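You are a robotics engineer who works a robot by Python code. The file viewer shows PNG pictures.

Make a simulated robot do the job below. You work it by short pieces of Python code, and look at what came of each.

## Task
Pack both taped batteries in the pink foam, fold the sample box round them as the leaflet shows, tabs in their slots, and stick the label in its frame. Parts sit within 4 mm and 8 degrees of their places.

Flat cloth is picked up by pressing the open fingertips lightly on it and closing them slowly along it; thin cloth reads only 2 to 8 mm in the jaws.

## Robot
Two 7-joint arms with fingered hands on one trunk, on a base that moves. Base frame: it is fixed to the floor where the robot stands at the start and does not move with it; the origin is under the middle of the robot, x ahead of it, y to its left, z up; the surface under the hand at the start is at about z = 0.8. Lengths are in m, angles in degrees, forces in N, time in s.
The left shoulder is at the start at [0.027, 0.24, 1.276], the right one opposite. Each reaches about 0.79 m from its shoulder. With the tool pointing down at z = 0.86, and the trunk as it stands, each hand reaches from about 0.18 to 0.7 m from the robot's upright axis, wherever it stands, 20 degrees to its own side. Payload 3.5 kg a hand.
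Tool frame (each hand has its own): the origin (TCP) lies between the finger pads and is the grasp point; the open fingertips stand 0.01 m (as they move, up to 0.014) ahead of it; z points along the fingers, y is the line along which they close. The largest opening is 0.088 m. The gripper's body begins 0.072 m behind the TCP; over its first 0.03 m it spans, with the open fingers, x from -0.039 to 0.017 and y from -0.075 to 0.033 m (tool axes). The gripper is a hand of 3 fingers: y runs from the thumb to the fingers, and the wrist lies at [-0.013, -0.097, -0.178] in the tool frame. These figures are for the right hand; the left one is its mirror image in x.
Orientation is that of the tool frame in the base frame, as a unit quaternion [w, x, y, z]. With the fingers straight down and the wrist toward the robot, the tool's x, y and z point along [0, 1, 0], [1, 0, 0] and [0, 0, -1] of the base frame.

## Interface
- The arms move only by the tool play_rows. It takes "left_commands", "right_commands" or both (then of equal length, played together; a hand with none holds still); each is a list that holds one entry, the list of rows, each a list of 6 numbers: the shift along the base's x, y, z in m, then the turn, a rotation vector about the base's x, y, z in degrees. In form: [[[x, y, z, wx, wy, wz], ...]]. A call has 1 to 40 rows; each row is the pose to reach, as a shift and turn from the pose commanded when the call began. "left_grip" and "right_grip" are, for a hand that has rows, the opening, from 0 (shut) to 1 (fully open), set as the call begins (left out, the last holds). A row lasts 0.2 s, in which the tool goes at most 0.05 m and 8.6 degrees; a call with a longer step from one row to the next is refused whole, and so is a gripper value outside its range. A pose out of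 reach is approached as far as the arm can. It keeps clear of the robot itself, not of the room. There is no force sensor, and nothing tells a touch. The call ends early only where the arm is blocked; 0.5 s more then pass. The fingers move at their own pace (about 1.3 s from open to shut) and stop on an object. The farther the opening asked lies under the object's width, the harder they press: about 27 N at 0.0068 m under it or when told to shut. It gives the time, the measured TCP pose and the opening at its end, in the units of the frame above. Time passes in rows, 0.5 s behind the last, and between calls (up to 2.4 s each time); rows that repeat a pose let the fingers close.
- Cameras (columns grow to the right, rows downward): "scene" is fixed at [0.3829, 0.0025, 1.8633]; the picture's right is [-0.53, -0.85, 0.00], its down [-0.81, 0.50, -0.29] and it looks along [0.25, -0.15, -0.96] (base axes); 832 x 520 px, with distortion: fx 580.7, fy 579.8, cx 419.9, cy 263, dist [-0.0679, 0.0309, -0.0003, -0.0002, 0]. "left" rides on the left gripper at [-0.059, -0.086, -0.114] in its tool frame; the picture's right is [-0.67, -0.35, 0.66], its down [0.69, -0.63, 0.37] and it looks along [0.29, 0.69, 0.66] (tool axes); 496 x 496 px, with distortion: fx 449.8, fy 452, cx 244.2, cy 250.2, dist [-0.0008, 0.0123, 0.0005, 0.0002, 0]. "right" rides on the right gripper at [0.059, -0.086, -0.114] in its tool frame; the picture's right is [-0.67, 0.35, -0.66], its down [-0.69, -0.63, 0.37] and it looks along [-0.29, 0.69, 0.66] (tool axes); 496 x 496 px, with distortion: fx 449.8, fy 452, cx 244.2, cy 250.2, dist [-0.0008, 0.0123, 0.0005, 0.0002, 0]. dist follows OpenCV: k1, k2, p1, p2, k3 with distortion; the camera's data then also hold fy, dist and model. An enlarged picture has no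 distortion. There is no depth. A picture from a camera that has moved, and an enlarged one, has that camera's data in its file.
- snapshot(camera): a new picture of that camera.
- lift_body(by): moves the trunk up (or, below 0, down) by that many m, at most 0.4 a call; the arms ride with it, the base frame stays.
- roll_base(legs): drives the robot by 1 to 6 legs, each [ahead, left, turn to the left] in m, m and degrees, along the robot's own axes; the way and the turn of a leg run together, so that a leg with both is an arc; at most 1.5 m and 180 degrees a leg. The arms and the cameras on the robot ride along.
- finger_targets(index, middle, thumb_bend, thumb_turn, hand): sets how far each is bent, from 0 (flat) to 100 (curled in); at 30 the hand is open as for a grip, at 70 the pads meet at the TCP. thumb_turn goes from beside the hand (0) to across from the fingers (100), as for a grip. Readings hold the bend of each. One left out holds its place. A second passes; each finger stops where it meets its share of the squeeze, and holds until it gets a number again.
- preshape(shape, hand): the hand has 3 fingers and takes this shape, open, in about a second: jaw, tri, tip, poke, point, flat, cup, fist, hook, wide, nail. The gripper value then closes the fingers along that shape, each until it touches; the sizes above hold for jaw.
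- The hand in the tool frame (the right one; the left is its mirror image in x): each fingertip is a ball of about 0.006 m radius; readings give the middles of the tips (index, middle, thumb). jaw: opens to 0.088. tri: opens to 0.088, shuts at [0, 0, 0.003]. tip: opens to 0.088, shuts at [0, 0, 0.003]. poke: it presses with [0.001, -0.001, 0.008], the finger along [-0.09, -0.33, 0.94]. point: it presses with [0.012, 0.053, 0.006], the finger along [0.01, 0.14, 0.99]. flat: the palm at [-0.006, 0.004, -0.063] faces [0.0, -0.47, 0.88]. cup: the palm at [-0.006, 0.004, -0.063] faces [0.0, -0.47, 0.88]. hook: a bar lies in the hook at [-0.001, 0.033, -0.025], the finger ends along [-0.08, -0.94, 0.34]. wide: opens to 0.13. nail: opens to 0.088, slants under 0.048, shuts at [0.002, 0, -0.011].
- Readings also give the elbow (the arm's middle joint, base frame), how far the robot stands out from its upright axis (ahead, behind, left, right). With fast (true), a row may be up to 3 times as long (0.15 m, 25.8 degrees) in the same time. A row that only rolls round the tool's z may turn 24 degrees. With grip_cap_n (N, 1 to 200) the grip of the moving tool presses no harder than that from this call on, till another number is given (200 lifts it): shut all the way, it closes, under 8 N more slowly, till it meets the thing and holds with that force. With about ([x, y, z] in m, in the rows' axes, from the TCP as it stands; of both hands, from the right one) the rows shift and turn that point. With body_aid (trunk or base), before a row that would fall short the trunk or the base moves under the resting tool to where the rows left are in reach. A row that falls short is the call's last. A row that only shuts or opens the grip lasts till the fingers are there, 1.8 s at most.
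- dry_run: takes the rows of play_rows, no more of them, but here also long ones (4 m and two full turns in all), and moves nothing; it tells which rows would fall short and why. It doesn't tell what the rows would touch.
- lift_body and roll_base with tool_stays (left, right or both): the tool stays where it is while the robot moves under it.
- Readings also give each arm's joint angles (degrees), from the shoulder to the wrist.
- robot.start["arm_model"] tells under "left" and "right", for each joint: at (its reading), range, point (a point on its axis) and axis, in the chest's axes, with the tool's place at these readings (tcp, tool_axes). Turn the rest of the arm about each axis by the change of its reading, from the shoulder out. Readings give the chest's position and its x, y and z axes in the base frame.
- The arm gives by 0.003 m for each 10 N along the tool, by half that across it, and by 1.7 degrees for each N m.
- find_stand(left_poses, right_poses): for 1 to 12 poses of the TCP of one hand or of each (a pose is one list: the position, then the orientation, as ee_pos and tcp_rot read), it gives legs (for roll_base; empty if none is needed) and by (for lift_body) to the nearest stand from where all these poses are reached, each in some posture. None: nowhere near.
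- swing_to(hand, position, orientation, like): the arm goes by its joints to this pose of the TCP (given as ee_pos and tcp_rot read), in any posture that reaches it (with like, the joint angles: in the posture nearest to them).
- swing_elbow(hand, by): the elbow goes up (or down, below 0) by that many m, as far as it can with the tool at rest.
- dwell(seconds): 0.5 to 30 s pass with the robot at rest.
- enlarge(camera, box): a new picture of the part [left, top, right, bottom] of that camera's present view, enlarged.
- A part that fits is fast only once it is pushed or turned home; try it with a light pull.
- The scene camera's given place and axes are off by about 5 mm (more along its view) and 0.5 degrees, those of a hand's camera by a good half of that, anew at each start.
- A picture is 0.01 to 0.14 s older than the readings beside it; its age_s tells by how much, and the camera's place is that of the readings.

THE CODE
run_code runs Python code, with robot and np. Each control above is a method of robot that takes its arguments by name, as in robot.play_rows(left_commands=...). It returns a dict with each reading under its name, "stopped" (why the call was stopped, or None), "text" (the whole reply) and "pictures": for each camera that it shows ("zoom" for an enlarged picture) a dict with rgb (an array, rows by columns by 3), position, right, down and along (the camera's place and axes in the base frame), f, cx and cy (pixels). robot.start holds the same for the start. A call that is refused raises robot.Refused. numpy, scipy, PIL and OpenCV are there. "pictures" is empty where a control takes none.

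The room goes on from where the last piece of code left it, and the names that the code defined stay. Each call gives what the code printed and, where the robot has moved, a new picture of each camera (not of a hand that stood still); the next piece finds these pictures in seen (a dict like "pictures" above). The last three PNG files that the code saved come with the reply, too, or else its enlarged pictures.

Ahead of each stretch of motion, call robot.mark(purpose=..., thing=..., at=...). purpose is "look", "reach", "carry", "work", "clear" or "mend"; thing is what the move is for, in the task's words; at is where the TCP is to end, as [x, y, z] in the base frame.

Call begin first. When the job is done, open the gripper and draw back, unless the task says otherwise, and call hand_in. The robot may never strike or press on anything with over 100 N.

Request:
begin()

```text
The code runs in /workdir/runs/start0.
clock: 0.0
left_ee_pos: [0.3869, 0.1183, 1.0562]
left_tcp_rot: [-0.001, 0.707, 0.707, -0.001]
left_width: 0.0878
left_shape: jaw
left_bend: [30.0, 30.0, 30.0, 97.0]
left_fingertips: [[-0.005, 0.0497, 0.0022], [0.0088, 0.0494, 0.003], [-0.0005, -0.0499, 0.0016]]
left_joint angles: [23.0, 3.4, -19.4, 133.3, 66.0, -161.5, 94.9]
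left_elbow: [0.1554, 0.2376, 1.0028]
right_ee_pos: [0.4242, -0.1975, 1.0445]
right_tcp_rot: [0.0, 0.707, 0.707, 0.0]
right_width: 0.0875
right_shape: jaw
right_bend: [30.0, 30.0, 30.0, 97.0]
right_fingertips: [[0.0052, 0.0492, 0.0023], [-0.009, 0.0503, 0.0031], [-0.0001, -0.0501, 0.0008]]
right_joint angles: [22.5, 18.1, -9.5, 129.2, 66.1, -140.4, 78.7]
right_elbow: [0.1597, -0.3207, 1.0167]
trunk travel left (down, up): [-0.35, 0.105]
robot x, y, heading: [0.002, 0.0022, 0.2]
stands out: [0.488, 0.23, 0.306, 0.383]
chest position: [-0.0182, -0.001, 1.2749]
chest axes: [[0.9995, 0.0, -0.0324], [0.0, 1.0, 0.0004], [0.0324, -0.0004, 0.9995]]
at 0 s; pictures: scene, right, left
```

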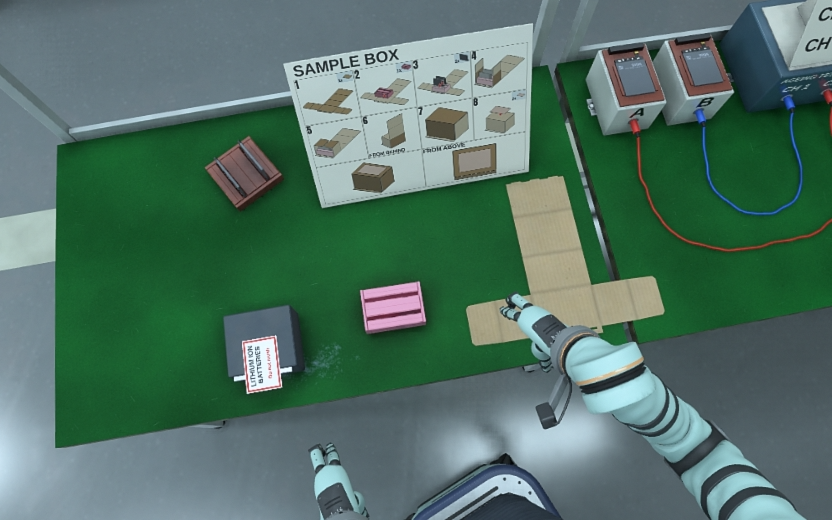

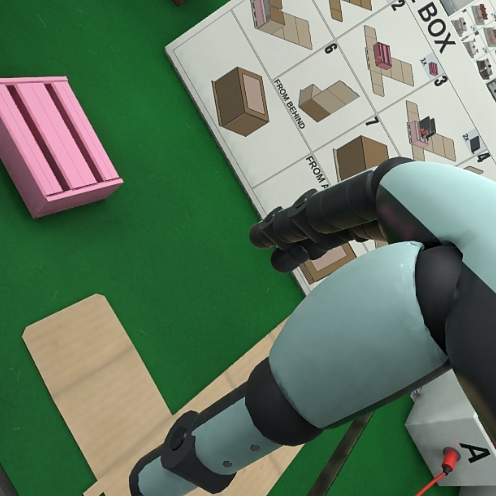

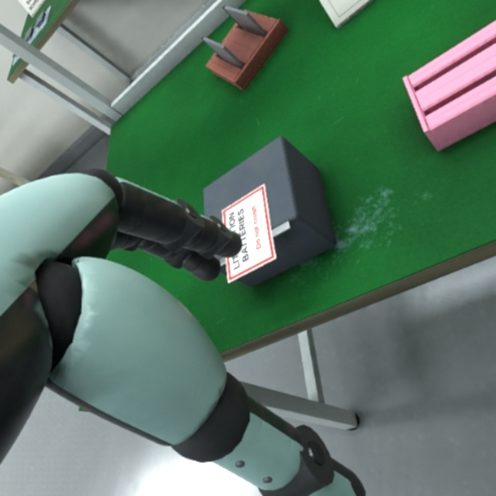

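```python
from PIL import Image
import cv2, json
print(robot.start.keys())
print(robot.start["arm_model"])
def zoom(cam,box,name=None):
    r=robot.enlarge(camera=cam,box=box)
    p=r["pictures"]["zoom"]
    if name: Image.fromarray(p["rgb"]).save(name)
    return p
z1=zoom("scene",[280,20,540,215],"z1.png")
z2=zoom("scene",[285,60,425,170],"z2.png")
z3=zoom("scene",[405,40,545,150],"z3.png")
print({k:v for k,v in z1.items() if k!='rgb'}, z1['rgb'].shape)
print({k:v for k,v in robot.start['pictures']['scene'].items() if k!='rgb'})
```

```text
dict_keys(['stopped', 'text', 'clock', 'left_ee_pos', 'left_tcp_rot', 'left_width', 'left_shape', 'left_bend', 'left_fingertips', 'left_joint angles', 'left_elbow', 'right_ee_pos', 'right_tcp_rot', 'right_width', 'right_shape', 'right_bend', 'right_fingertips', 'right_joint angles', 'right_elbow', 'trunk travel left (down, up)', 'robot x, y, heading', 'stands out', 'chest position', 'chest axes', 'pictures', 'arm_model'])
{'left': {'at': [22.97, 3.42, -19.45, 133.34, 65.98, -161.53, 94.86], 'range': [[-66.0, 170.0], [-23.0, 147.0], [-147.0, 147.0], [2.0, 144.0], [-164.0, 164.0], [-164.0, 164.0], [-172.0, 172.0]], 'point': [[0.0379, 0.1735, 0.0011], [0.0457, 0.2404, 0.0026], [0.08, 0.2437, -0.0809], [0.1844, 0.2388, -0.2662], [0.2408, 0.1993, -0.1994], [0.3083, 0.1323, -0.0298], [0.3428, 0.1323, -0.0727]], 'axis': [[0.0005, -0.9555, -0.2952], [0.9201, -0.1152, 0.3743], [-0.3805, -0.0366, 0.9241], [-0.3938, -0.8977, -0.1977], [-0.3474, 0.3445, -0.8721], [-0.9857, 0.0732, -0.1519], [-0.6275, 0.0002, 0.7787]], 'slides': [False, False, False, False, False, False, False], 'tcp': [0.4109, 0.1196, -0.2044], 'tool_axes': [[-0.0001, 1.0, -0.0003], [0.9995, 0.0001, 0.0325], [0.0325, -0.0003, -0.9995]]}, 'right': {'at': [22.45, 18.14, -9.48, 129.2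, 66.1, -140.43, 78.69], 'range': [[-66.0, 170.0], [-23.0, 147.0], [-147.0, 147.0], [2.0, 144.0], [-164.0, 164.0], [-164.0, 164.0], [-172.0, 172.0]], 'point': [[0.0379, -0.1725, 0.0012], [0.0455, -0.2395, 0.0027], [0.0801, -0.2656, -0.0766], [0.1872, -0.3188, -0.2525], [0.255, -0.2847, -0.1938], [0.3453, -0.2088, -0.0393], [0.3798, -0.2088, -0.0821]], 'axis': [[-0.0005, -0.9552, 0.2959], [-0.9236, -0.113, -0.3663], [0.3833, -0.2893, -0.8772], [0.1454, -0.9189, 0.3666], [0.4647, 0.3906, 0.7947], [0.9749, -0.1704, 0.1431], [0.6272, -0.0008, -0.7788]], 'slides': [False, False, False, False, False, False, False], 'tcp': [0.4479, -0.1962, -0.2139], 'tool_axes': [[0.0006, 1.0, -0.0005], [0.9995, -0.0006, 0.0322], [0.0322, -0.0005, -0.9995]]}}
{'position': array([0.3829, 0.0025, 1.8633]), 'right': array([-0.525 , -0.8511,  0.    ]), 'down': array([-0.8147,  0.5025, -0.2893]), 'along': array([ 0.2462, -0.1519, -0.9572]), 'f': 1514.8, 'cx': 442.1, 'cy': 643.7, 'age_s': 0.052} (518, 832, 3)
{'position': array([0.3829, 0.0025, 1.8633]), 'right': array([-0.525 , -0.8511,  0.    ]), 'down': array([-0.8147,  0.5025, -0.2893]), 'along': array([ 0.2462, -0.1519, -0.9572]), 'f': 580.7, 'cx': 419.9, 'cy': 263.0, 'fy': 579.8, 'dist': array([-0.0679,  0.0309, -0.0003, -0.0002,  0.    ]), 'model': 'radial', 'age_s': 0.052}
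at 0 s; pictures: z1.png, z2.png, z3.png
```

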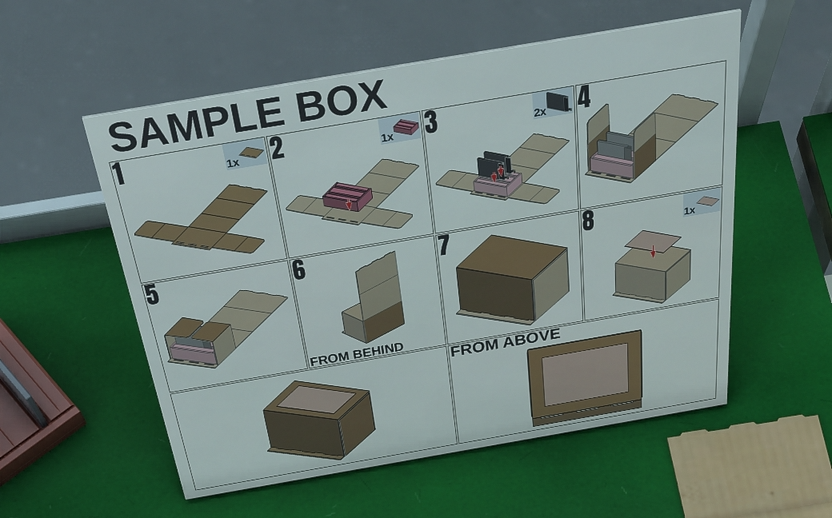

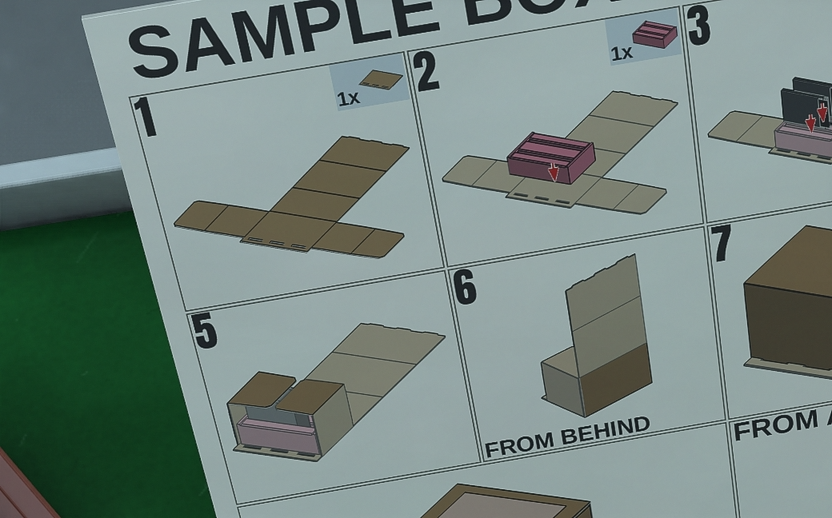

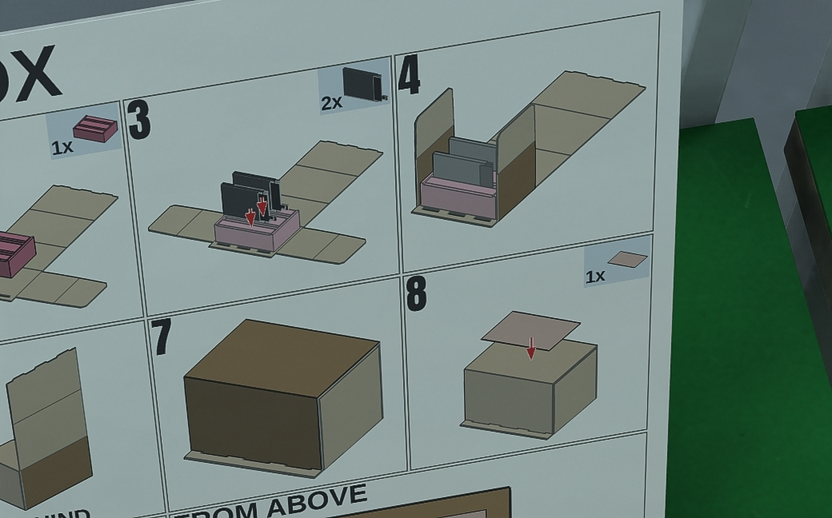

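```python
z4=zoom("scene",[455,165,675,355],"z1.png")
z5=zoom("scene",[190,125,300,220],"z2.png")
z6=zoom("scene",[210,295,330,405],"z3.png")
```

```text
at 0 s; pictures: z1.png, z2.png, z3.png
```

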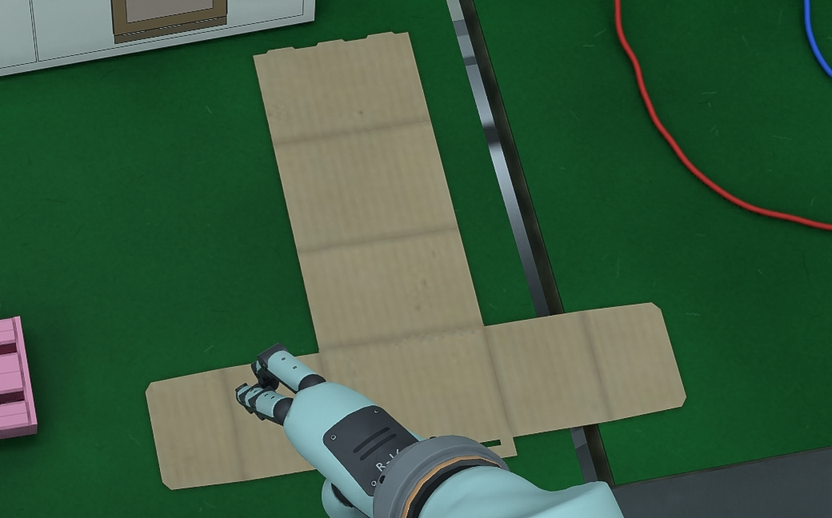

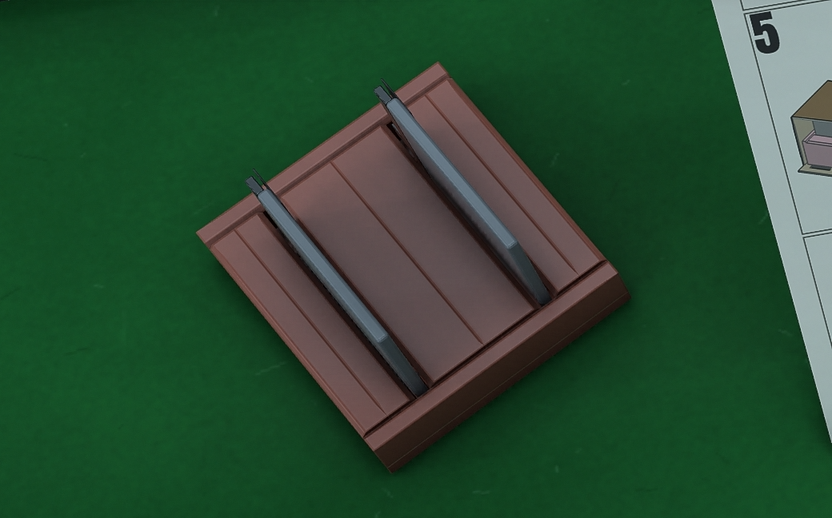

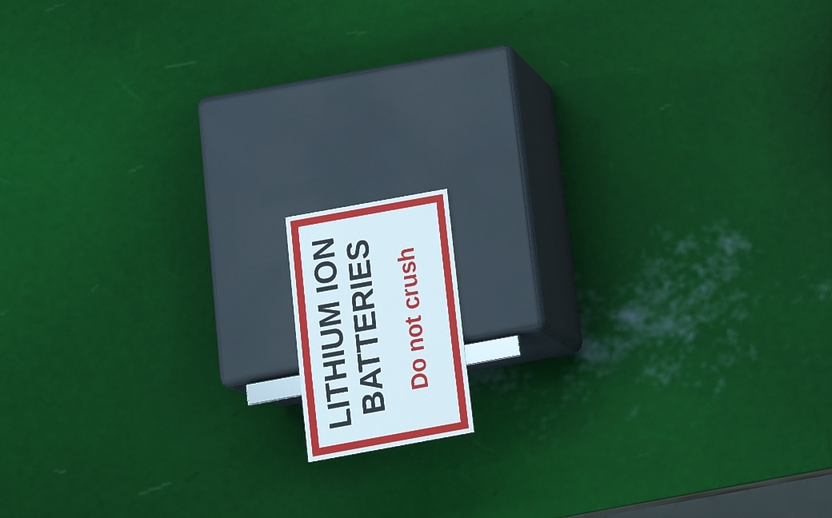

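```python
z7=zoom("scene",[345,270,445,345],"z1.png")
z8=zoom("scene",[320,130,530,215],"z2.png")
z9=zoom("scene",[405,60,475,105],"z3.png")
```

```text
at 0 s; pictures: z1.png, z2.png, z3.png
```

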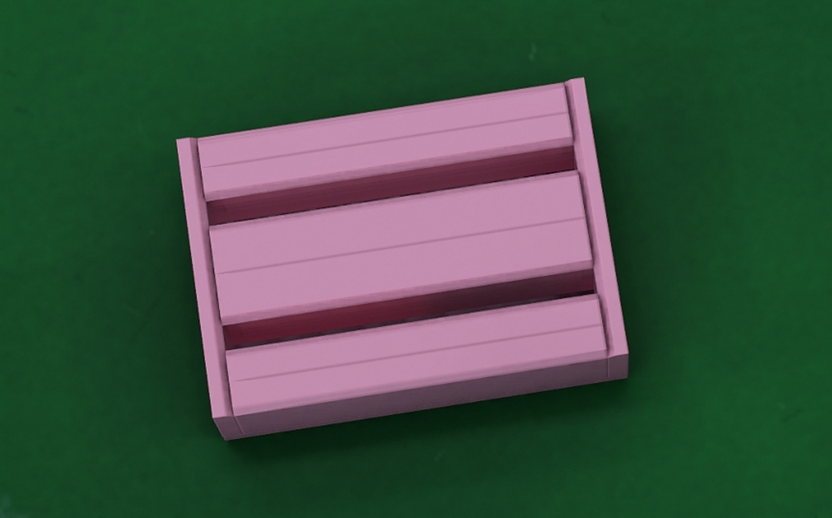

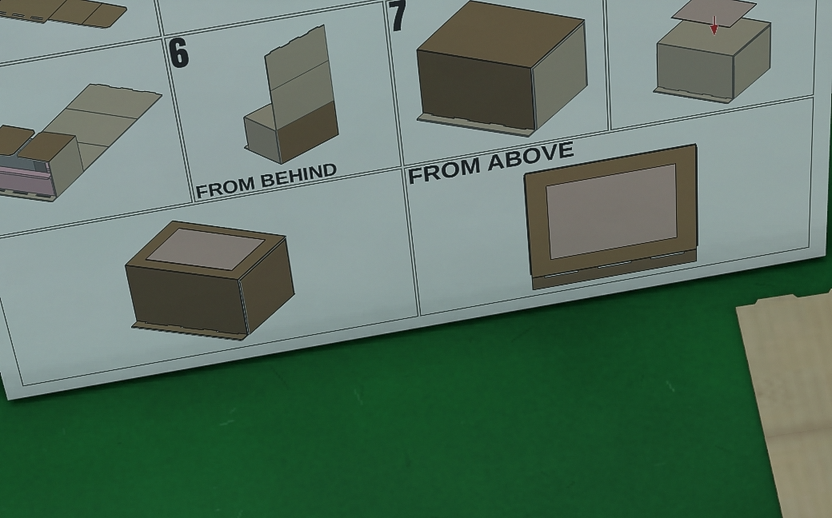

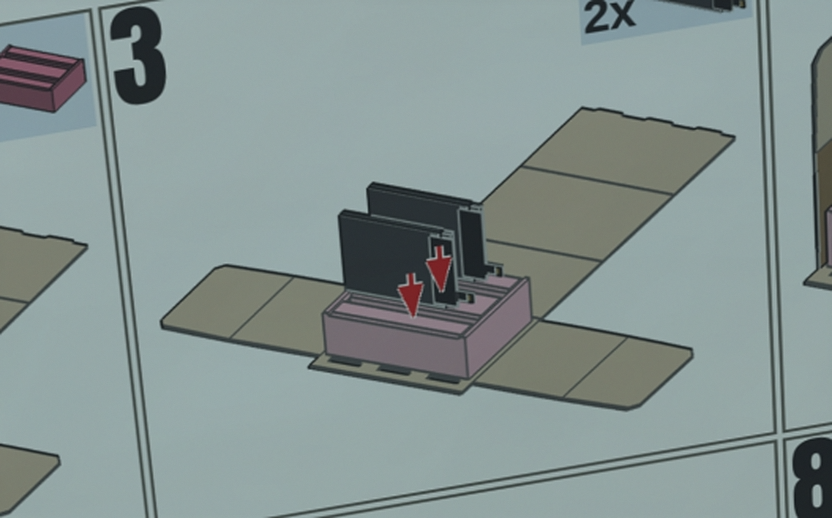

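```python
from scipy.spatial.transform import Rotation as Rot
np.set_printoptions(precision=4,suppress=True,linewidth=150)
def camR(p):
    M=np.array([p['right'],p['down'],p['along']],float)
    U,S,Vt=np.linalg.svd(M); return U@Vt
def camK(p):
    return np.array([[p['f'],0,p['cx']],[0,p.get('fy',p['f']),p['cy']],[0,0,1.]])
def camD(p):
    d=p.get('dist',None)
    return np.zeros(5) if d is None else np.array(d,float)
def ray(p,u,v):
    x=cv2.undistortPoints(np.array([[[u,v]]],float),camK(p),camD(p))[0,0]
    d=camR(p).T@np.array([x[0],x[1],1.]); return np.array(p['position'],float),d/np.linalg.norm(d)
def onz(p,u,v,z):
    o,d=ray(p,u,v); return o+d*(z-o[2])/d[2]
def onplane(p,u,v,pt,n):
    o,d=ray(p,u,v); n=np.array(n,float); return o+d*((np.array(pt)-o)@n)/(d@n)
def proj(p,P):
    P=np.atleast_2d(np.array(P,float))
    X=(P-np.array(p['position']))@camR(p).T
    x=X[:,0]/X[:,2]; y=X[:,1]/X[:,2]; k=camD(p)
    r2=x*x+y*y; rad=1+k[0]*r2+k[1]*r2**2+k[4]*r2**3
    xd=x*rad+2*k[2]*x*y+k[3]*(r2+2*x*x); yd=y*rad+k[2]*(r2+2*y*y)+2*k[3]*x*y
    K=camK(p); out=np.stack([K[0,0]*xd+K[0,2],K[1,1]*yd+K[1,2]],1)
    out[X[:,2]<=0]=-1e4
    return out
def tri(obs):
    A=np.zeros((3,3));b=np.zeros(3);rs=[]
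    for p,u,v in obs:
        o,d=ray(p,u,v);M=np.eye(3)-np.outer(d,d);A+=M;b+=M@o;rs.append((o,M))
    X=np.linalg.solve(A,b)
    return X,[float(np.linalg.norm(M@(X-o))) for o,M in rs]
def ortho(p,z,x0,x1,y0,y1,res=0.001,grid=0.05):
    xs=np.arange(x1,x0,-res); ys=np.arange(y1,y0,-res)
    X,Y=np.meshgrid(xs,ys,indexing='ij')
    uv=proj(p,np.stack([X.ravel(),Y.ravel(),np.full(X.size,z)],1)).astype(np.float32)
    im=cv2.remap(np.ascontiguousarray(p['rgb']),uv[:,0].reshape(X.shape),uv[:,1].reshape(X.shape),cv2.INTER_CUBIC)
    if grid:
        for x in np.arange(np.ceil(x0/grid)*grid,x1,grid):
            r=int(round((x1-x)/res)); cv2.line(im,(0,r),(12,r),(255,255,0),1); cv2.putText(im,f"{x:.2f}",(14,r+4),0,0.35,(255,255,0),1)
        for y in np.arange(np.ceil(y0/grid)*grid,y1,grid):
            c=int(round((y1-y)/res)); cv2.line(im,(c,0),(c,12),(255,255,0),1); cv2.putText(im,f"{y:.2f}",(c-14,24),0,0.35,(255,255,0),1)
    return im
def save(im,name): Image.fromarray(im).save(name)
S0=robot.start['pictures']
save(ortho(S0['scene'],0.8,0.1,1.15,-0.8,0.6,0.0013,0.1),"o.png")
zr=zoom("right",[0,50,200,250],"z1.png")
zl=zoom("left",[180,120,360,300],"z2.png")
```

```text
at 0 s; pictures: o.png, z1.png, z2.png
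```

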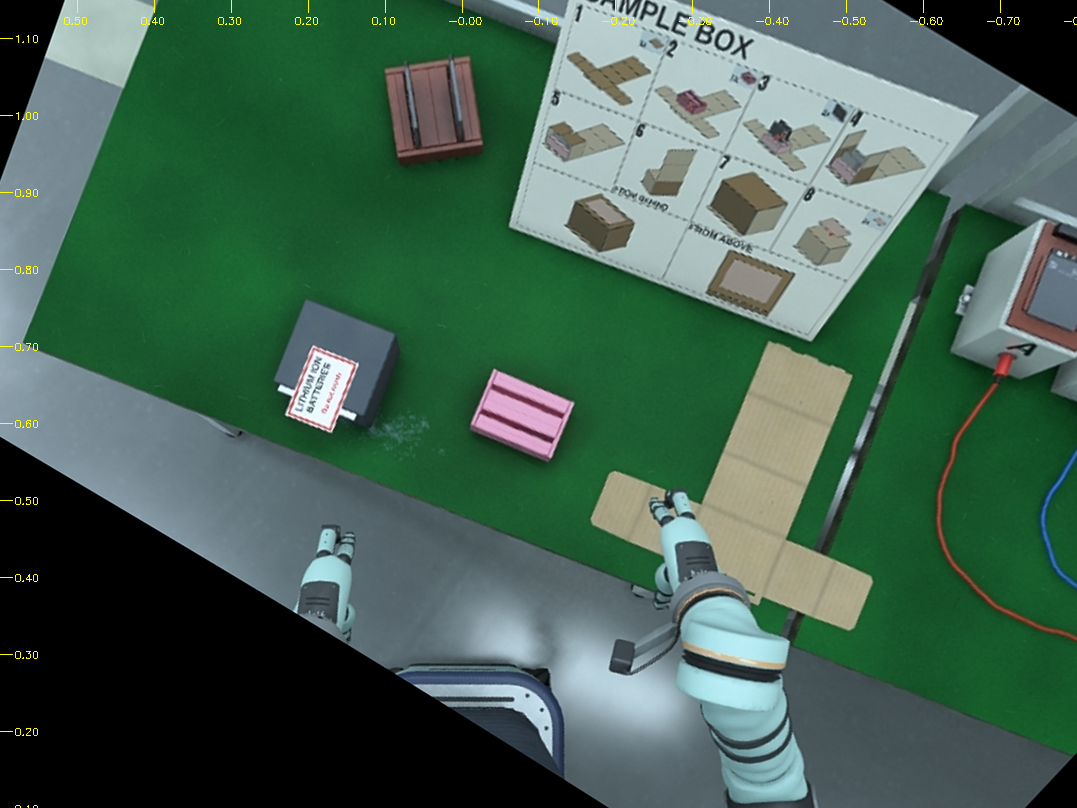

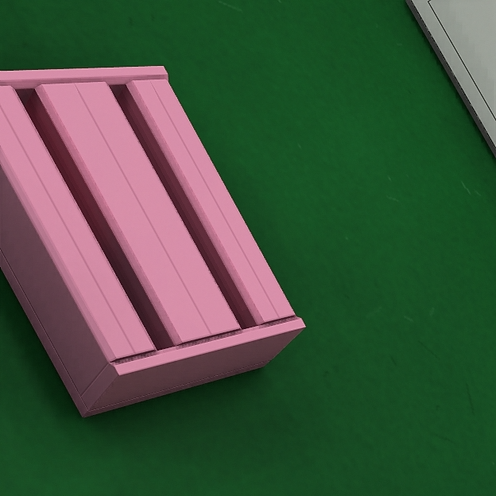

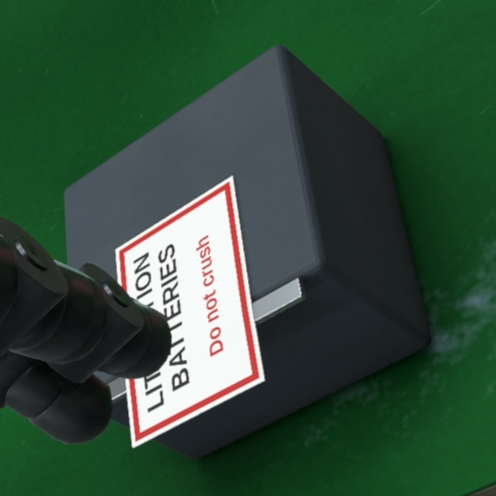

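```python
print('foam')
for a,b in [((177,139),(165,67)),((583,78),(305,321)),((628,352),(118,370)),((628,378),(83,416))]:
    print(tri([(z7,*a),(zr,*b)]))
print('label')
for a,b in [((286,217),(116,251)),((447,189),(233,176)),((474,432),(264,380)),((308,462),(133,447)),((582,348),(430,343)),((520,355),(302,299))]:
    print(tri([(z6,*a),(zl,*b)]))
zr2=zoom("right",[0,280,216,496],"z1.png")
zl2=zoom("left",[190,0,300,110],"z2.png")
zl3=zoom("left",[376,20,496,160],"z3.png")
```

```text
foam
(array([ 0.6574, -0.0408,  0.8471]), [0.000579567142872223, 0.0005795671428723337])
(array([ 0.6143, -0.1381,  0.8508]), [0.0008479612637470238, 0.0008479612637469421])
(array([ 0.5461, -0.11  ,  0.8518]), [0.0004953933462464652, 0.0004953933462464478])
(array([ 0.5455, -0.1103,  0.8198]), [1.898183388697969e-05, 1.8981833886861702e-05])
label
(array([0.676 , 0.1829, 0.8791]), [0.003540837356657208, 0.003540837356657146])
(array([0.6546, 0.1274, 0.879 ]), [0.0030790400712555313, 0.0030790400712555305])
(array([0.5712, 0.1595, 0.879 ]), [0.00277642955715176, 0.002776429557151903])
(array([0.5927, 0.2148, 0.8791]), [0.0026856542127507996, 0.0026856542127508235])
(array([0.5917, 0.1209, 0.807 ]), [0.003468729032426197, 0.003468729032426214])
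(array([0.5874, 0.1334, 0.8764]), [0.0031778003260171696, 0.0031778003260171665])
at 0 s; pictures: z1.png, z2.png, z3.png
```

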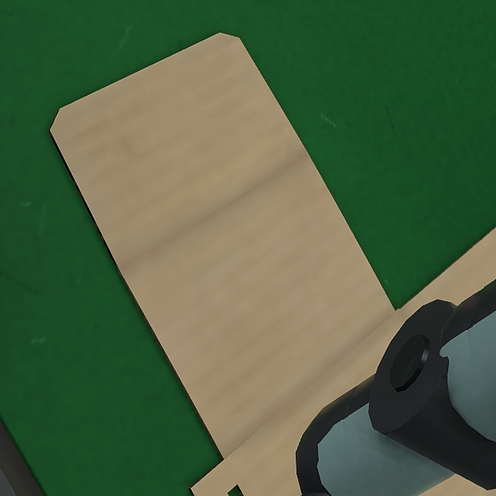

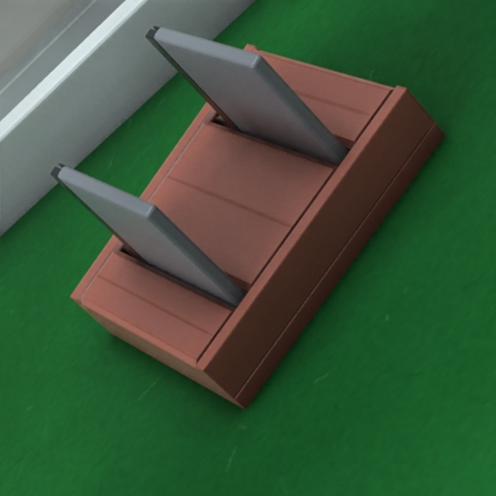

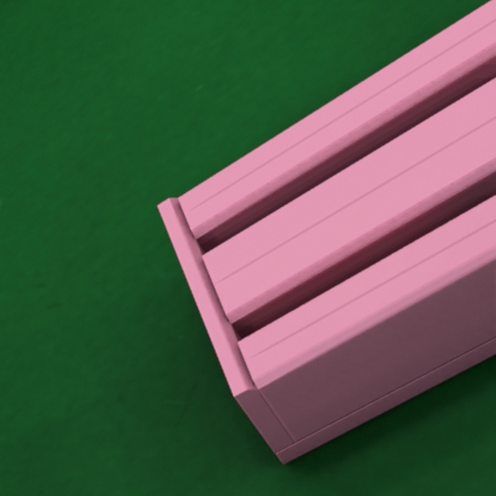

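```python
Z0={}
Z0['bl_left']=zoom("scene",[455,275,595,362],"z1.png")
Z0['bl_right']=zoom("scene",[560,262,700,349],"z2.png")
Z0['bl_far']=zoom("scene",[475,168,615,255],"z3.png")
Z0['bl_mid']=zoom("scene",[490,220,630,307])
Z0['foam']=z7;Z0['rack']=z5;Z0['label']=z6
```

```text
at 0 s; pictures: z1.png, z2.png, z3.png
```

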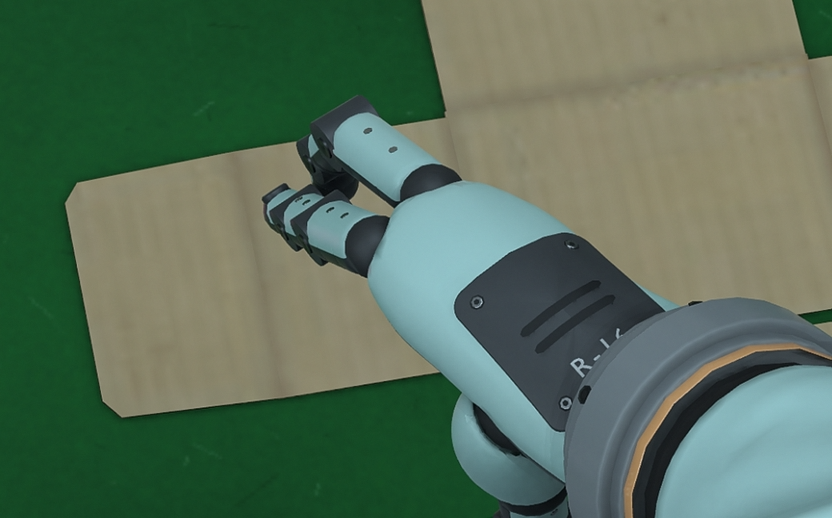

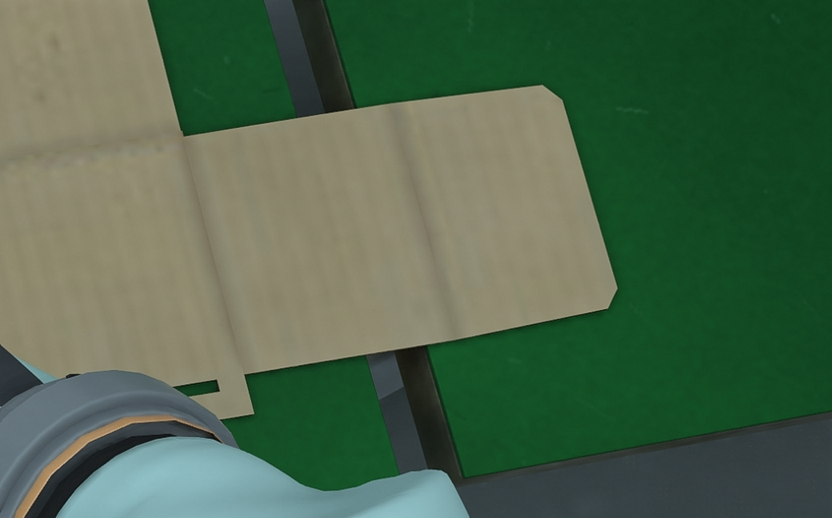

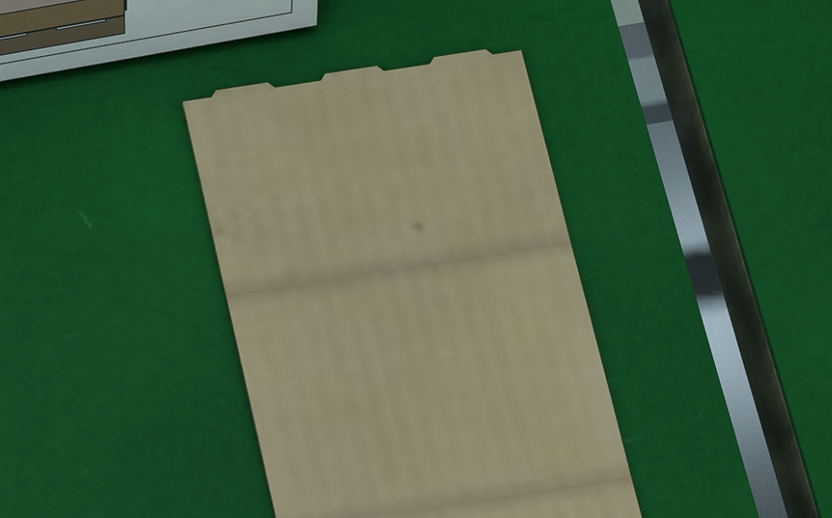

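```python
b=Z0['bl_left']
for a,c in [((77,183),(240,38)),((65,204),(220,32)),((103,401),(60,108)),((122,418),(50,130)),((445,118),(396,310)),((231,152),(305,149)),((281,399),(123,277))]:
    print(tri([(b,*a),(zr2,*c)]))
print('rack')
for a,c in [((391,472),(244,409)),((365,439),(207,374)),((611,262),(404,87)),((631,298),(445,134)),((197,233),(70,297)),((439,62),(248,44)),((383,341),(152,209)),((512,244),(258,60)),((252,178),(58,165)),((381,87),(153,28))]:
    print(tri([(z5,*a),(zl2,*c)]))
print('foam L')
for a,c in [((177,139),(158,205)),((213,417),(234,395)),((226,440),(283,464))]:
    print(tri([(z7,*a),(zl3,*c)]))
print(tri([(zr,165,67),(zl3,158,205)]))
```

```text
(array([ 0.5344, -0.194 ,  0.8205]), [0.0008780108927705713, 0.0008780108927705693])
(array([ 0.5306, -0.187 ,  0.8213]), [0.0009175158796758295, 0.0009175158796758444])
(array([ 0.4725, -0.1631,  0.826 ]), [0.0005765491110529978, 0.0005765491110530265])
(array([ 0.4651, -0.1651,  0.8267]), [0.0004705644781297225, 0.0004705644781296475])
(array([ 0.4927, -0.3032,  0.8172]), [0.002502305361707657, 0.002502305361707581])
(array([ 0.5178, -0.2393,  0.8196]), [0.0021983316563315195, 0.002198331656331562])
(array([ 0.4448, -0.2106,  0.8236]), [2.6370833452563468e-05, 2.6370833452576323e-05])
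rack
(array([0.9321, 0.0856, 0.8041]), [0.004749511105513906, 0.004749511105513935])
(array([0.9412, 0.0862, 0.8182]), [0.004204009365378054, 0.004204009365378028])
(array([ 0.9552, -0.0222,  0.8224]), [0.00427156847085188, 0.004271568470851894])
(array([ 0.9486, -0.0219,  0.8035]), [0.004601513503253947, 0.004601513503253928])
(array([1.0426, 0.1029, 0.8261]), [0.005272233645404345, 0.005272233645404363])
(array([ 1.0602, -0.0047,  0.8252]), [0.00514567282629163, 0.005145672826291633])
(array([0.944 , 0.0604, 0.869 ]), [0.003941564218844181, 0.003941564218844201])
(array([0.9548, 0.0054, 0.8674]), [0.004215285022685648, 0.004215285022685635])
(array([1.0255, 0.0721, 0.8678]), [0.004163042996493475, 0.004163042996493474])
(array([1.0345, 0.0173, 0.8673]), [0.004433733333490594, 0.004433733333490586])
foam L
(array([ 0.6612, -0.0376,  0.8359]), [0.0032976717884646636, 0.0032976717884646866])
(array([ 0.5916, -0.0087,  0.8363]), [0.0029495766081451508, 0.0029495766081451135])
(array([ 0.5913, -0.0087,  0.8027]), [0.0032639523225175015, 0.0032639523225175136])
(array([ 0.6723, -0.0365,  0.8297]), [0.002308347566574078, 0.002308347566573962])
at 0 s; pictures: none, as the robot has not moved
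```

```python
import time,datetime
TH=np.radians(-22.5)
def Rz(d): return Rot.from_euler('z',d,degrees=True).as_matrix()
def Rx(d): return Rot.from_euler('x',d,degrees=True).as_matrix()
def Ry(d): return Rot.from_euler('y',d,degrees=True).as_matrix()
RD=np.array([[0,1,0],[1,0,0],[0,0,-1.]])  # columns: tool axes, fingers down
def q2R(q): return Rot.from_quat([q[1],q[2],q[3],q[0]]).as_matrix()
def R2q(R):
    q=Rot.from_matrix(R).as_quat(); return [float(q[3]),float(q[0]),float(q[1]),float(q[2])]
def pose(p,R): return [float(x) for x in p]+R2q(R)
AM=robot.start['arm_model']
def fk(hand,q):
    m=AM[hand]; R=np.eye(3); t=np.zeros(3); pts=[]
    for i in range(7):
        a=np.array(m['axis'][i]);a/=np.linalg.norm(a);p=np.array(m['point'][i])
        pts.append(R@p+t)
        Ri=Rot.from_rotvec(a*np.radians(q[i]-m['at'][i])).as_matrix()
        t=R@(p-Ri@p)+t; R=R@Ri
    return R@np.array(m['tcp'])+t, R@np.array(m['tool_axes']).T, np.array(pts)
for tilt in (0,30,50):
  for yaw in (-82,98):
    R=Rz(8)@Ry(-tilt)@Rz(yaw-8)@RD
    for h in ('left','right'):
        try:
            r=robot.find_stand(**{h+'_poses':[pose([0.97,0.01,0.86],R),pose([0.97,0.01,0.93],R),pose([0.96,0.065,0.86],R)]})
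            print(tilt,yaw,h,r['text'])
        except Exception as e: print(tilt,yaw,h,e)
```

```text
0 -82 left legs: [[0.375, 0.0, 0.0], [0.0, 0.0, -15.0]]
by: -0.2
0 -82 right legs: [[0.45, 0.225, 0.0]]
by: -0.2
0 98 left legs: [[0.375, 0.0, 0.0], [0.0, 0.0, -30.0]]
by: -0.2
0 98 right legs: [[0.45, 0.225, 0.0]]
by: -0.2
30 -82 left legs: [[0.375, 0.0, 0.0]]
by: -0.2
30 -82 right legs: [[0.375, 0.15, 0.0]]
by: -0.2
30 98 left legs: [[0.375, -0.075, 0.0], [0.0, 0.0, -15.0]]
by: -0.2
30 98 right legs: [[0.375, 0.075, 0.0]]
by: -0.2
50 -82 left legs: [[0.3, 0.0, 0.0]]
by: -0.2
50 -82 right legs: [[0.225, 0.225, 0.0]]
by: -0.3
50 98 left legs: [[0.3, -0.075, 0.0], [0.0, 0.0, -15.0]]
by: -0.2
50 98 right legs: [[0.3, 0.15, 0.0]]
by: -0.2
at 0 s; pictures: scene
```

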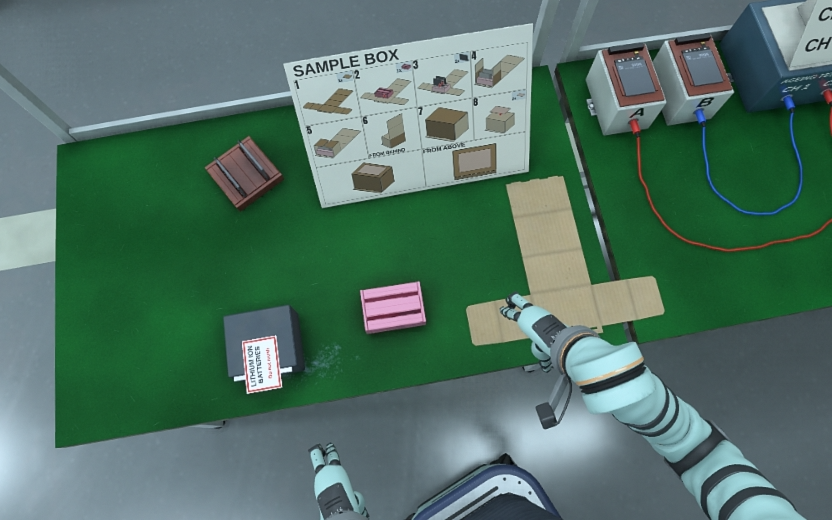

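```python
from scipy.optimize import least_squares
def fkJ(hand,q):
    m=AM[hand]; R=np.eye(3); t=np.zeros(3); pts=[];axs=[]
    for i in range(7):
        a=AX[hand][i];p=PT[hand][i]
        pts.append(R@p+t);axs.append(R@a)
        th=np.radians(q[i]-m['at'][i]);K=KK[hand][i]
        Ri=np.eye(3)+np.sin(th)*K+(1-np.cos(th))*K@K
        t=R@(p-Ri@p)+t; R=R@Ri
    P=R@np.array(m['tcp'])+t; pts=np.array(pts);axs=np.array(axs)
    J=np.vstack([np.cross(axs,P-pts).T,axs.T])
    return P,R@TA[hand],pts,J
AX={h:[np.array(a)/np.linalg.norm(a) for a in AM[h]['axis']] for h in AM}
PT={h:[np.array(a) for a in AM[h]['point']] for h in AM}
def skew(a): return np.array([[0,-a[2],a[1]],[a[2],0,-a[0]],[-a[1],a[0],0]])
KK={h:[skew(a) for a in AX[h]] for h in AM}
def orth(M):
    U,S,Vt=np.linalg.svd(M); return U@Vt
TA={h:orth(np.array(AM[h]['tool_axes']).T) for h in AM}
RNG=np.array(AM['left']['range'])
def rotv(R): return cv2.Rodrigues(R)[0].ravel()
def ik(hand,P,R,q0,it=60,mar=3):
    q=np.array(q0,float)
    for k in range(it):
        p,r,pts,J=fkJ(hand,q)
        e=np.r_[P-p,0.25*rotv(R@r.T)]
        if np.linalg.norm(e)<3e-4: return q,True,pts
        Jw=J.copy();Jw[3:]*=0.25
        w=np.ones(7)
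        for _ in range(2):
            Jm=Jw*w
            dq=np.degrees(w*(Jm.T@np.linalg.solve(Jm@Jm.T+2e-4*np.eye(6),e)))
            bad=((q<=RNG[:,0]+mar+1e-6)&(dq<0))|((q>=RNG[:,1]-mar-1e-6)&(dq>0))
            if not bad.any():break
            w[bad]=0
        dq*=min(1,20/max(1e-9,np.abs(dq).max()))
        q=np.clip(q+dq,RNG[:,0]+mar,RNG[:,1]-mar)
    return q,False,pts
RT=Rz(-22.5)   # table axes in base
def T(a,l,z): return RT@np.array([a,l,0])+np.array([0,0,z])
def toT(P): return np.array(P)@RT
CH0=np.array(robot.start['chest position']);CR0=orth(np.array(robot.start['chest axes']).T)
def chest(a,l,hd,dz=0):
    Rb=RT@Rz(hd); return T(a,l,dz)+Rb@CH0, Rb@CR0
def sols(hand,P,R,ch,n=25,seed=0):
    rs=np.random.RandomState(seed);out=[]
    Pc=ch[1].T@(P-ch[0]);Rc=ch[1].T@R
    for i in range(n):
        q0=np.r_[rs.uniform(0,80),rs.uniform(0,70),rs.uniform(-70,70),rs.uniform(30,120),rs.uniform(-160,160,3)]
        q,ok,pts=ik(hand,Pc,Rc,q0)
        if ok: out.append((np.minimum(q-RNG[:,0],RNG[:,1]-q).min(),q,toT(ch[1]@pts[3]+ch[0])))
    out.sort(key=lambda x:-x[0]);return out
for st in [(0.2,-0.03,-15,-0.05),(0.2,0.0,-10,-0.05)]:
    ch=chest(*st);print(st)
    for tilt in (30,50):
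        Rp=Rz(8)@Ry(-tilt)@Rz(-90)@RD; Rq=Rz(-120.5)@Rp
        for nm,P,R in [('pick',np.array([0.97,0.01,0.86]),Rp),('place',T(0.54,-0.165,0.86),Rq)]:
            s=sols('left',P,R,ch);print(tilt,nm,len(s))
            for x in s[:4]: print('   ',np.round(x[0]),np.round(x[1]),x[2])
```

```text
(0.2, -0.03, -15, -0.05)
30 pick 22
    36.0 [ 56.  64. -94.  38. -11.  33.  49.] [0.5333 0.3647 1.1627]
    36.0 [ 56.  64. -94.  38. -11.  33.  49.] [0.5337 0.3641 1.1626]
    36.0 [ 49.  64. -74.  38. -36.  35.  59.] [0.5235 0.3705 1.1466]
    36.0 [ 50.  28.  78.  38.  30. -79. -98.] [0.5446 0.2632 1.0756]
30 place 17
    50.0 [ 64.  27. -80.  80. -82.  70.  32.] [0.5742 0.1782 1.1124]
    50.0 [ 61.  27. -76.  80. -87.  74.  33.] [0.5681 0.1806 1.0992]
    49.0 [ 76.  27. -98.  80. -58.  58.  27.] [0.5906 0.1577 1.1637]
    46.0 [  52.   23.  -63.   80. -105.   87.   31.] [0.5444 0.1822 1.0594]
50 pick 19
    55.0 [ 45.  70. -81.  57.  59.  11. -29.] [0.5021 0.3982 1.1554]
    55.0 [ 40.  69. -70.  57.  35.   7.  -9.] [0.4932 0.402  1.1428]
    55.0 [ 38.  68. -65.  57.  17.   6.   7.] [0.4892 0.4031 1.1365]
    55.0 [ 37.  68. -62.  57.   6.   6.  16.] [0.4873 0.4035 1.1336]
50 place 15
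    56.0 [ 63.  33. -89.  83. -53.  54.   6.] [0.5754 0.2106 1.1167]
    54.0 [ 52.  31. -71.  83. -77.  65.  13.] [0.5482 0.2232 1.068 ]
    52.0 [ 47.  29. -65.  83. -85.  71.  14.] [0.5355 0.2237 1.05  ]
    48.0 [ 41.  25. -54.  82. -99.  81.  13.] [0.5106 0.2186 1.0202]
(0.2, 0.0, -10, -0.05)
30 pick 22
    33.0 [ 61.  56. -94.  35. -20.  31.  57.] [0.5261 0.381  1.1556]
    33.0 [  65.   55. -107.   35.   -2.   31.   49.] [0.5327 0.3746 1.1651]
    33.0 [  66.   55. -111.   35.    3.   31.   47.] [0.5344 0.3726 1.1672]
    33.0 [ 54.  22.  72.  35.  27. -74. -96.] [0.5318 0.2851 1.0801]
30 place 17
    38.0 [ 69.  15. -83.  67. -79.  74.  26.] [0.5511 0.1698 1.1166]
    38.0 [  80.   15. -100.   67.  -53.   63.   20.] [0.5632 0.1514 1.1629]
    37.0 [ 66.  14. -78.  67. -85.  77.  27.] [0.546  0.1723 1.1045]
    35.0 [  59.   12.  -66.   67. -102.   87.   26.] [0.5282 0.1738 1.0727]
50 pick 19
    53.0 [ 51.  62. -80.  55.  66.   5. -36.] [0.4944 0.4181 1.1435]
    53.0 [ 49.  61. -76.  55.  50.   3. -22.] [0.4911 0.4192 1.1383]
    53.0 [ 47.  61. -73.  55.  23.   2.   3.] [0.4883 0.4201 1.1336]
    53.0 [ 47.  61. -73.  55.  25.   3.   1.] [0.4885 0.42   1.1339]
50 place 14
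    44.0 [ 68.  21. -92.  71. -50.  58.   2.] [0.5565 0.2045 1.1178]
    43.0 [ 57.  20. -74.  71. -75.  68.   9.] [0.5332 0.2163 1.072 ]
    42.0 [  76.   20. -105.   71.  -29.   53.   -8.] [0.5668 0.1859 1.1515]
    41.0 [ 53.  18. -67.  71. -84.  73.  10.] [0.5212 0.2165 1.0544]
at 0 s; pictures: none, as the robot has not moved
```

```python
a1=zoom("scene",[400,340,690,520],"z1.png")
a2=zoom("left",[200,240,456,496],"z2.png")
a3=zoom("scene",[160,390,290,470],"z3.png")
```

```text
at 0 s; pictures: z1.png, z2.png, z3.png
```

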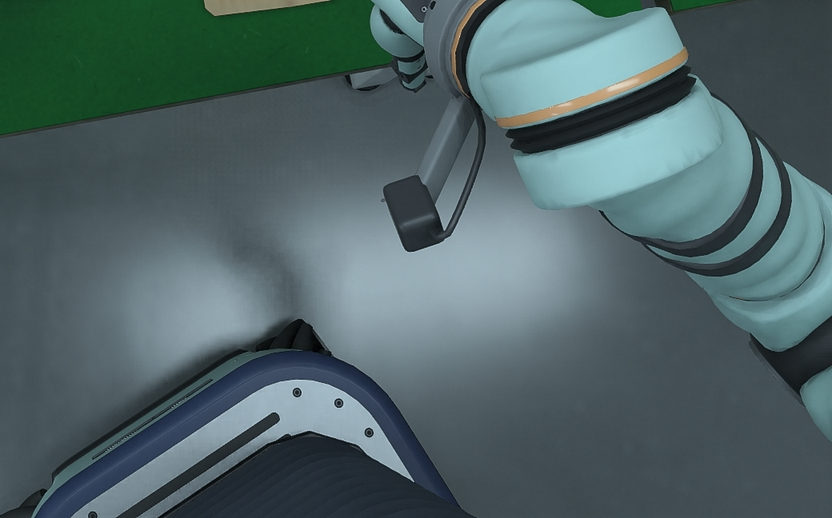

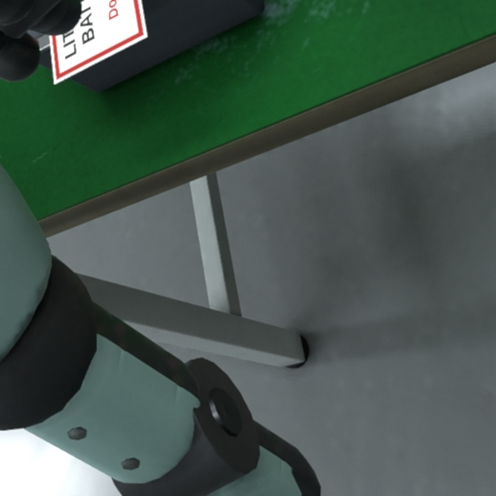

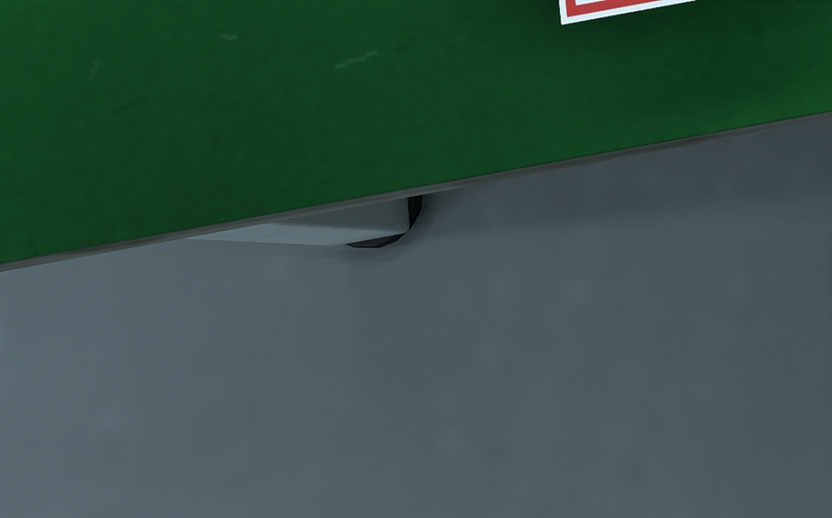

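```python
for st in [(0.2,-0.02,-15,0),(0.21,-0.02,-18,0)]:
    ch=chest(*st);print(st)
    for tilt in (35,45):
        Rp=Rz(8)@Ry(-tilt)@Rz(-90)@RD; Rq=Rz(-120.5)@Rp
        for nm,P,R in [('pick',np.array([0.985,0.01,0.855]),Rp),('pick2',np.array([0.975,0.065,0.855]),Rp),('place',T(0.54,-0.165,0.86),Rq),('place',T(0.505,-0.165,0.86),Rq)]:
            s=sols('left',P,R,ch,12);print(tilt,nm,len(s))
            for x in s[:2]: print('   ',np.round(x[0]),np.round(x[1]),x[2])
    for tilt in (0,15,30):
      for nm,P in [('foam',T(0.586,0.15,0.82)),('foamplace',T(0.524,-0.165,0.82))]:
        s=sols('left',P,RT@Rx(-tilt)@RD,ch,12);print(tilt,nm,len(s))
        for x in s[:2]: print('   ',np.round(x[0]),np.round(x[1]),x[2])
```

```text
(0.2, -0.02, -15, 0)
35 pick 0
35 pick2 0
35 place 8
    45.0 [ 58.  22. -80.  70. -81.  68.  21.] [0.5547 0.1775 1.1264]
    41.0 [  47.   18.  -62.   70. -104.   83.   21.] [0.5226 0.181  1.0823]
35 place 9
    47.0 [ 57.  24. -82.  79. -82.  62.  29.] [0.5534 0.1875 1.1232]
    43.0 [  45.   20.  -64.   79. -106.   79.   28.] [0.515  0.1938 1.0731]
45 pick 10
    25.0 [ 42.  52. -65.  27. -11.  24.  24.] [0.5198 0.3468 1.1402]
    25.0 [  44.   27.   75.   27.   41.  -54. -127.] [0.5265 0.2797 1.1025]
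45 pick2 10
    30.0 [ 40.  59. -75.  32.  11.  27.   9.] [0.5032 0.3803 1.1539]
    30.0 [  41.   28.   80.   32.   44.  -63. -127.] [0.5131 0.2944 1.0928]
45 place 7
    47.0 [ 52.  24. -75.  72. -79.  67.  11.] [0.5414 0.1995 1.1049]
    43.0 [  42.   20.  -57.   71. -102.   81.   11.] [0.5068 0.1983 1.0646]
45 place 7
    49.0 [ 51.  26. -77.  80. -80.  60.  18.] [0.5385 0.2112 1.1014]
    44.0 [  39.   21.  -59.   79. -103.   77.   17.] [0.4963 0.2122 1.055 ]
0 foam 9
    26.0 [-17.   9.  -8. 118.  14. -76.  45.] [0.2205 0.2637 0.9837]
    26.0 [-16.  14. -12. 118.  15. -77.  52.] [0.2316 0.2899 0.988 ]
0 foamplace 9
    26.0 [  47.    6.  -85.   85.   46. -114.  146.] [0.4873 0.1216 1.061 ]
    22.0 [  25.   -1.  -63.   85.   19. -111.  120.] [0.3961 0.1333 1.0024]
15 foam 8
    28.0 [-19.  10.  -1. 116.  31. -66.  37.] [0.2105 0.2788 0.9891]
    28.0 [-19.   9.  -0. 116.  32. -66.  36.] [0.2086 0.2707 0.9877]
15 foamplace 10
    35.0 [ 34.  12. -76.  93.  24. -98. 137.] [0.4533 0.1773 1.0233]
    28.0 [ 19.   5. -61.  93.   9. -93. 117.] [0.3797 0.1767 0.989 ]
30 foam 11
    32.0 [-20.  25.  -5. 112.  47. -48.  40.] [0.2233 0.349  1.0135]
    32.0 [-20.  28.  -8. 112.  45. -46.  43.] [0.229  0.3607 1.0191]
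30 foamplace 8
    39.0 [ 22.  16. -69.  97.   5. -77. 131.] [0.4115 0.22   1.0002]
    30.0 [  8.   7. -54.  97.  -4. -69. 108.] [0.3314 0.2059 0.9762]
(0.21, -0.02, -18, 0)
35 pick 10
    28.0 [ 43.  58. -76.  30. -12.  30.  37.] [0.5439 0.3546 1.1602]
    28.0 [ 43.  58. -76.  30. -13.  30.  38.] [0.5438 0.3544 1.1598]
35 pick2 10
    31.0 [  47.   64. -106.   33.   29.   37.   15.] [0.5407 0.3733 1.1825]
    31.0 [  39.   32.   79.   33.   41.  -72. -112.] [0.5342 0.3    1.0981]
35 place 9
    50.0 [ 56.  27. -80.  77. -81.  64.  26.] [0.5765 0.1838 1.126 ]
    45.0 [  44.   22.  -61.   76. -105.   80.   25.] [0.5397 0.1895 1.0766]
35 place 7
    51.0 [ 55.  28. -82.  84. -83.  58.  34.] [0.5743 0.1911 1.122 ]
    46.0 [  42.   23.  -63.   84. -107.   76.   32.] [0.5326 0.1998 1.069 ]
45 pick 10
    40.0 [ 39.  62. -75.  42.  23.  18.   4.] [0.5299 0.3752 1.1632]
    40.0 [  41.   23.   79.   42.   42.  -63. -122.] [0.5335 0.2515 1.0772]
45 pick2 10
    42.0 [  38.   25.   84.   44.   45.  -71. -124.] [0.5236 0.2713 1.0732]
    42.0 [  29.   28.   62.   44.   61.  -64. -116.] [0.4991 0.2953 1.06  ]
45 place 7
    52.0 [ 50.  29. -75.  78. -79.  62.  15.] [0.5617 0.2068 1.1038]
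    46.0 [  39.   23.  -56.   77. -102.   78.   15.] [0.5224 0.2073 1.0592]
45 place 7
    53.0 [ 49.  30. -77.  85. -80.  56.  22.] [0.5585 0.2157 1.1003]
    47.0 [  36.   24.  -58.   85. -104.   74.   21.] [0.5122 0.219  1.0509]
0 foam 9
    23.0 [-22.   2.  -3. 121.  12. -73.  37.] [0.2113 0.236  0.9877]
    23.0 [-21.   9.  -7. 121.  13. -74.  46.] [0.2223 0.2692 0.9903]
0 foamplace 9
    25.0 [  42.    7.  -81.   88.   44. -118.  147.] [0.4938 0.1229 1.0465]
    22.0 [  21.   -1.  -61.   88.   16. -113.  120.] [0.3974 0.1335 0.994 ]
15 foam 9
    25.0 [-24.  10.   0. 119.  30. -64.  38.] [0.2119 0.2834 0.997 ]
    25.0 [-24.   9.   1. 119.  31. -64.  37.] [0.2102 0.2777 0.9959]
15 foamplace 10
    35.0 [  29.   13.  -73.   96.   21. -101.  137.] [0.4579 0.1779 1.0128]
    30.0 [ 16.   7. -61.  96.   8. -95. 120.] [0.3915 0.1784 0.9855]
30 foam 10
    30.0 [-26.  25.  -4. 114.  45. -45.  40.] [0.227  0.3539 1.023 ]
    30.0 [-25.  31.  -8. 114.  41. -41.  48.] [0.2403 0.3771 1.0348]
30 foamplace 8
    39.0 [ 18.  16. -67. 100.   2. -79. 131.] [0.4159 0.2208 0.9935]
    31.0 [  5.   8. -53.  99.  -6. -71. 111.] [0.342  0.2094 0.9748]
at 0 s; pictures: none, as the robot has not moved
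```

```python
D=T(0.205,-0.02,0)[:2];ph=np.radians(-39.5)
M=np.array([[np.sin(ph),-(1-np.cos(ph))],[1-np.cos(ph),np.sin(ph)]])/ph
leg=np.linalg.solve(M,D);print(leg)
robot.mark(purpose="reach",thing="pink foam",at=[0.60,-0.075,0.82])
r=robot.roll_base(legs=[[float(leg[0]),float(leg[1]),-39.5]])
print(r['text']);ST=r
```

```text
[ 0.2079 -0.0304]
clock: 2.7
left_ee_pos: [0.5558, -0.2566, 1.0551]
left_tcp_rot: [-0.002, 0.906, 0.423, 0.0]
left_width: 0.0878
left_shape: jaw
left_bend: [30.0, 30.0, 30.0, 97.0]
left_fingertips: [[-0.005, 0.0497, 0.0022], [0.0088, 0.0494, 0.003], [-0.0005, -0.0499, 0.0016]]
left_joint angles: [23.0, 3.4, -19.4, 133.3, 66.0, -161.6, 94.8]
left_elbow: [0.4543, -0.0148, 1.003]
right_ee_pos: [0.3809, -0.5221, 1.0444]
right_tcp_rot: [-0.002, 0.906, 0.423, -0.001]
right_width: 0.0876
right_shape: jaw
right_bend: [30.0, 30.0, 30.0, 97.0]
right_fingertips: [[0.0052, 0.0492, 0.0023], [-0.009, 0.0503, 0.0031], [-0.0001, -0.0501, 0.0008]]
right_joint angles: [22.5, 18.1, -9.5, 129.1, 66.2, -140.5, 78.7]
right_elbow: [0.0987, -0.4452, 1.014]
trunk travel left (down, up): [-0.35, 0.105]
robot x, y, heading: [0.1821, -0.094, -39.8]
stands out: [0.489, 0.249, 0.305, 0.383]
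chest position: [0.1688, -0.0871, 1.2757]
chest axes: [[0.767, -0.6408, -0.0332], [0.6412, 0.7674, 0.0004], [0.0252, -0.0216, 0.9994]]
at 3 s; pictures: scene, right, left
```

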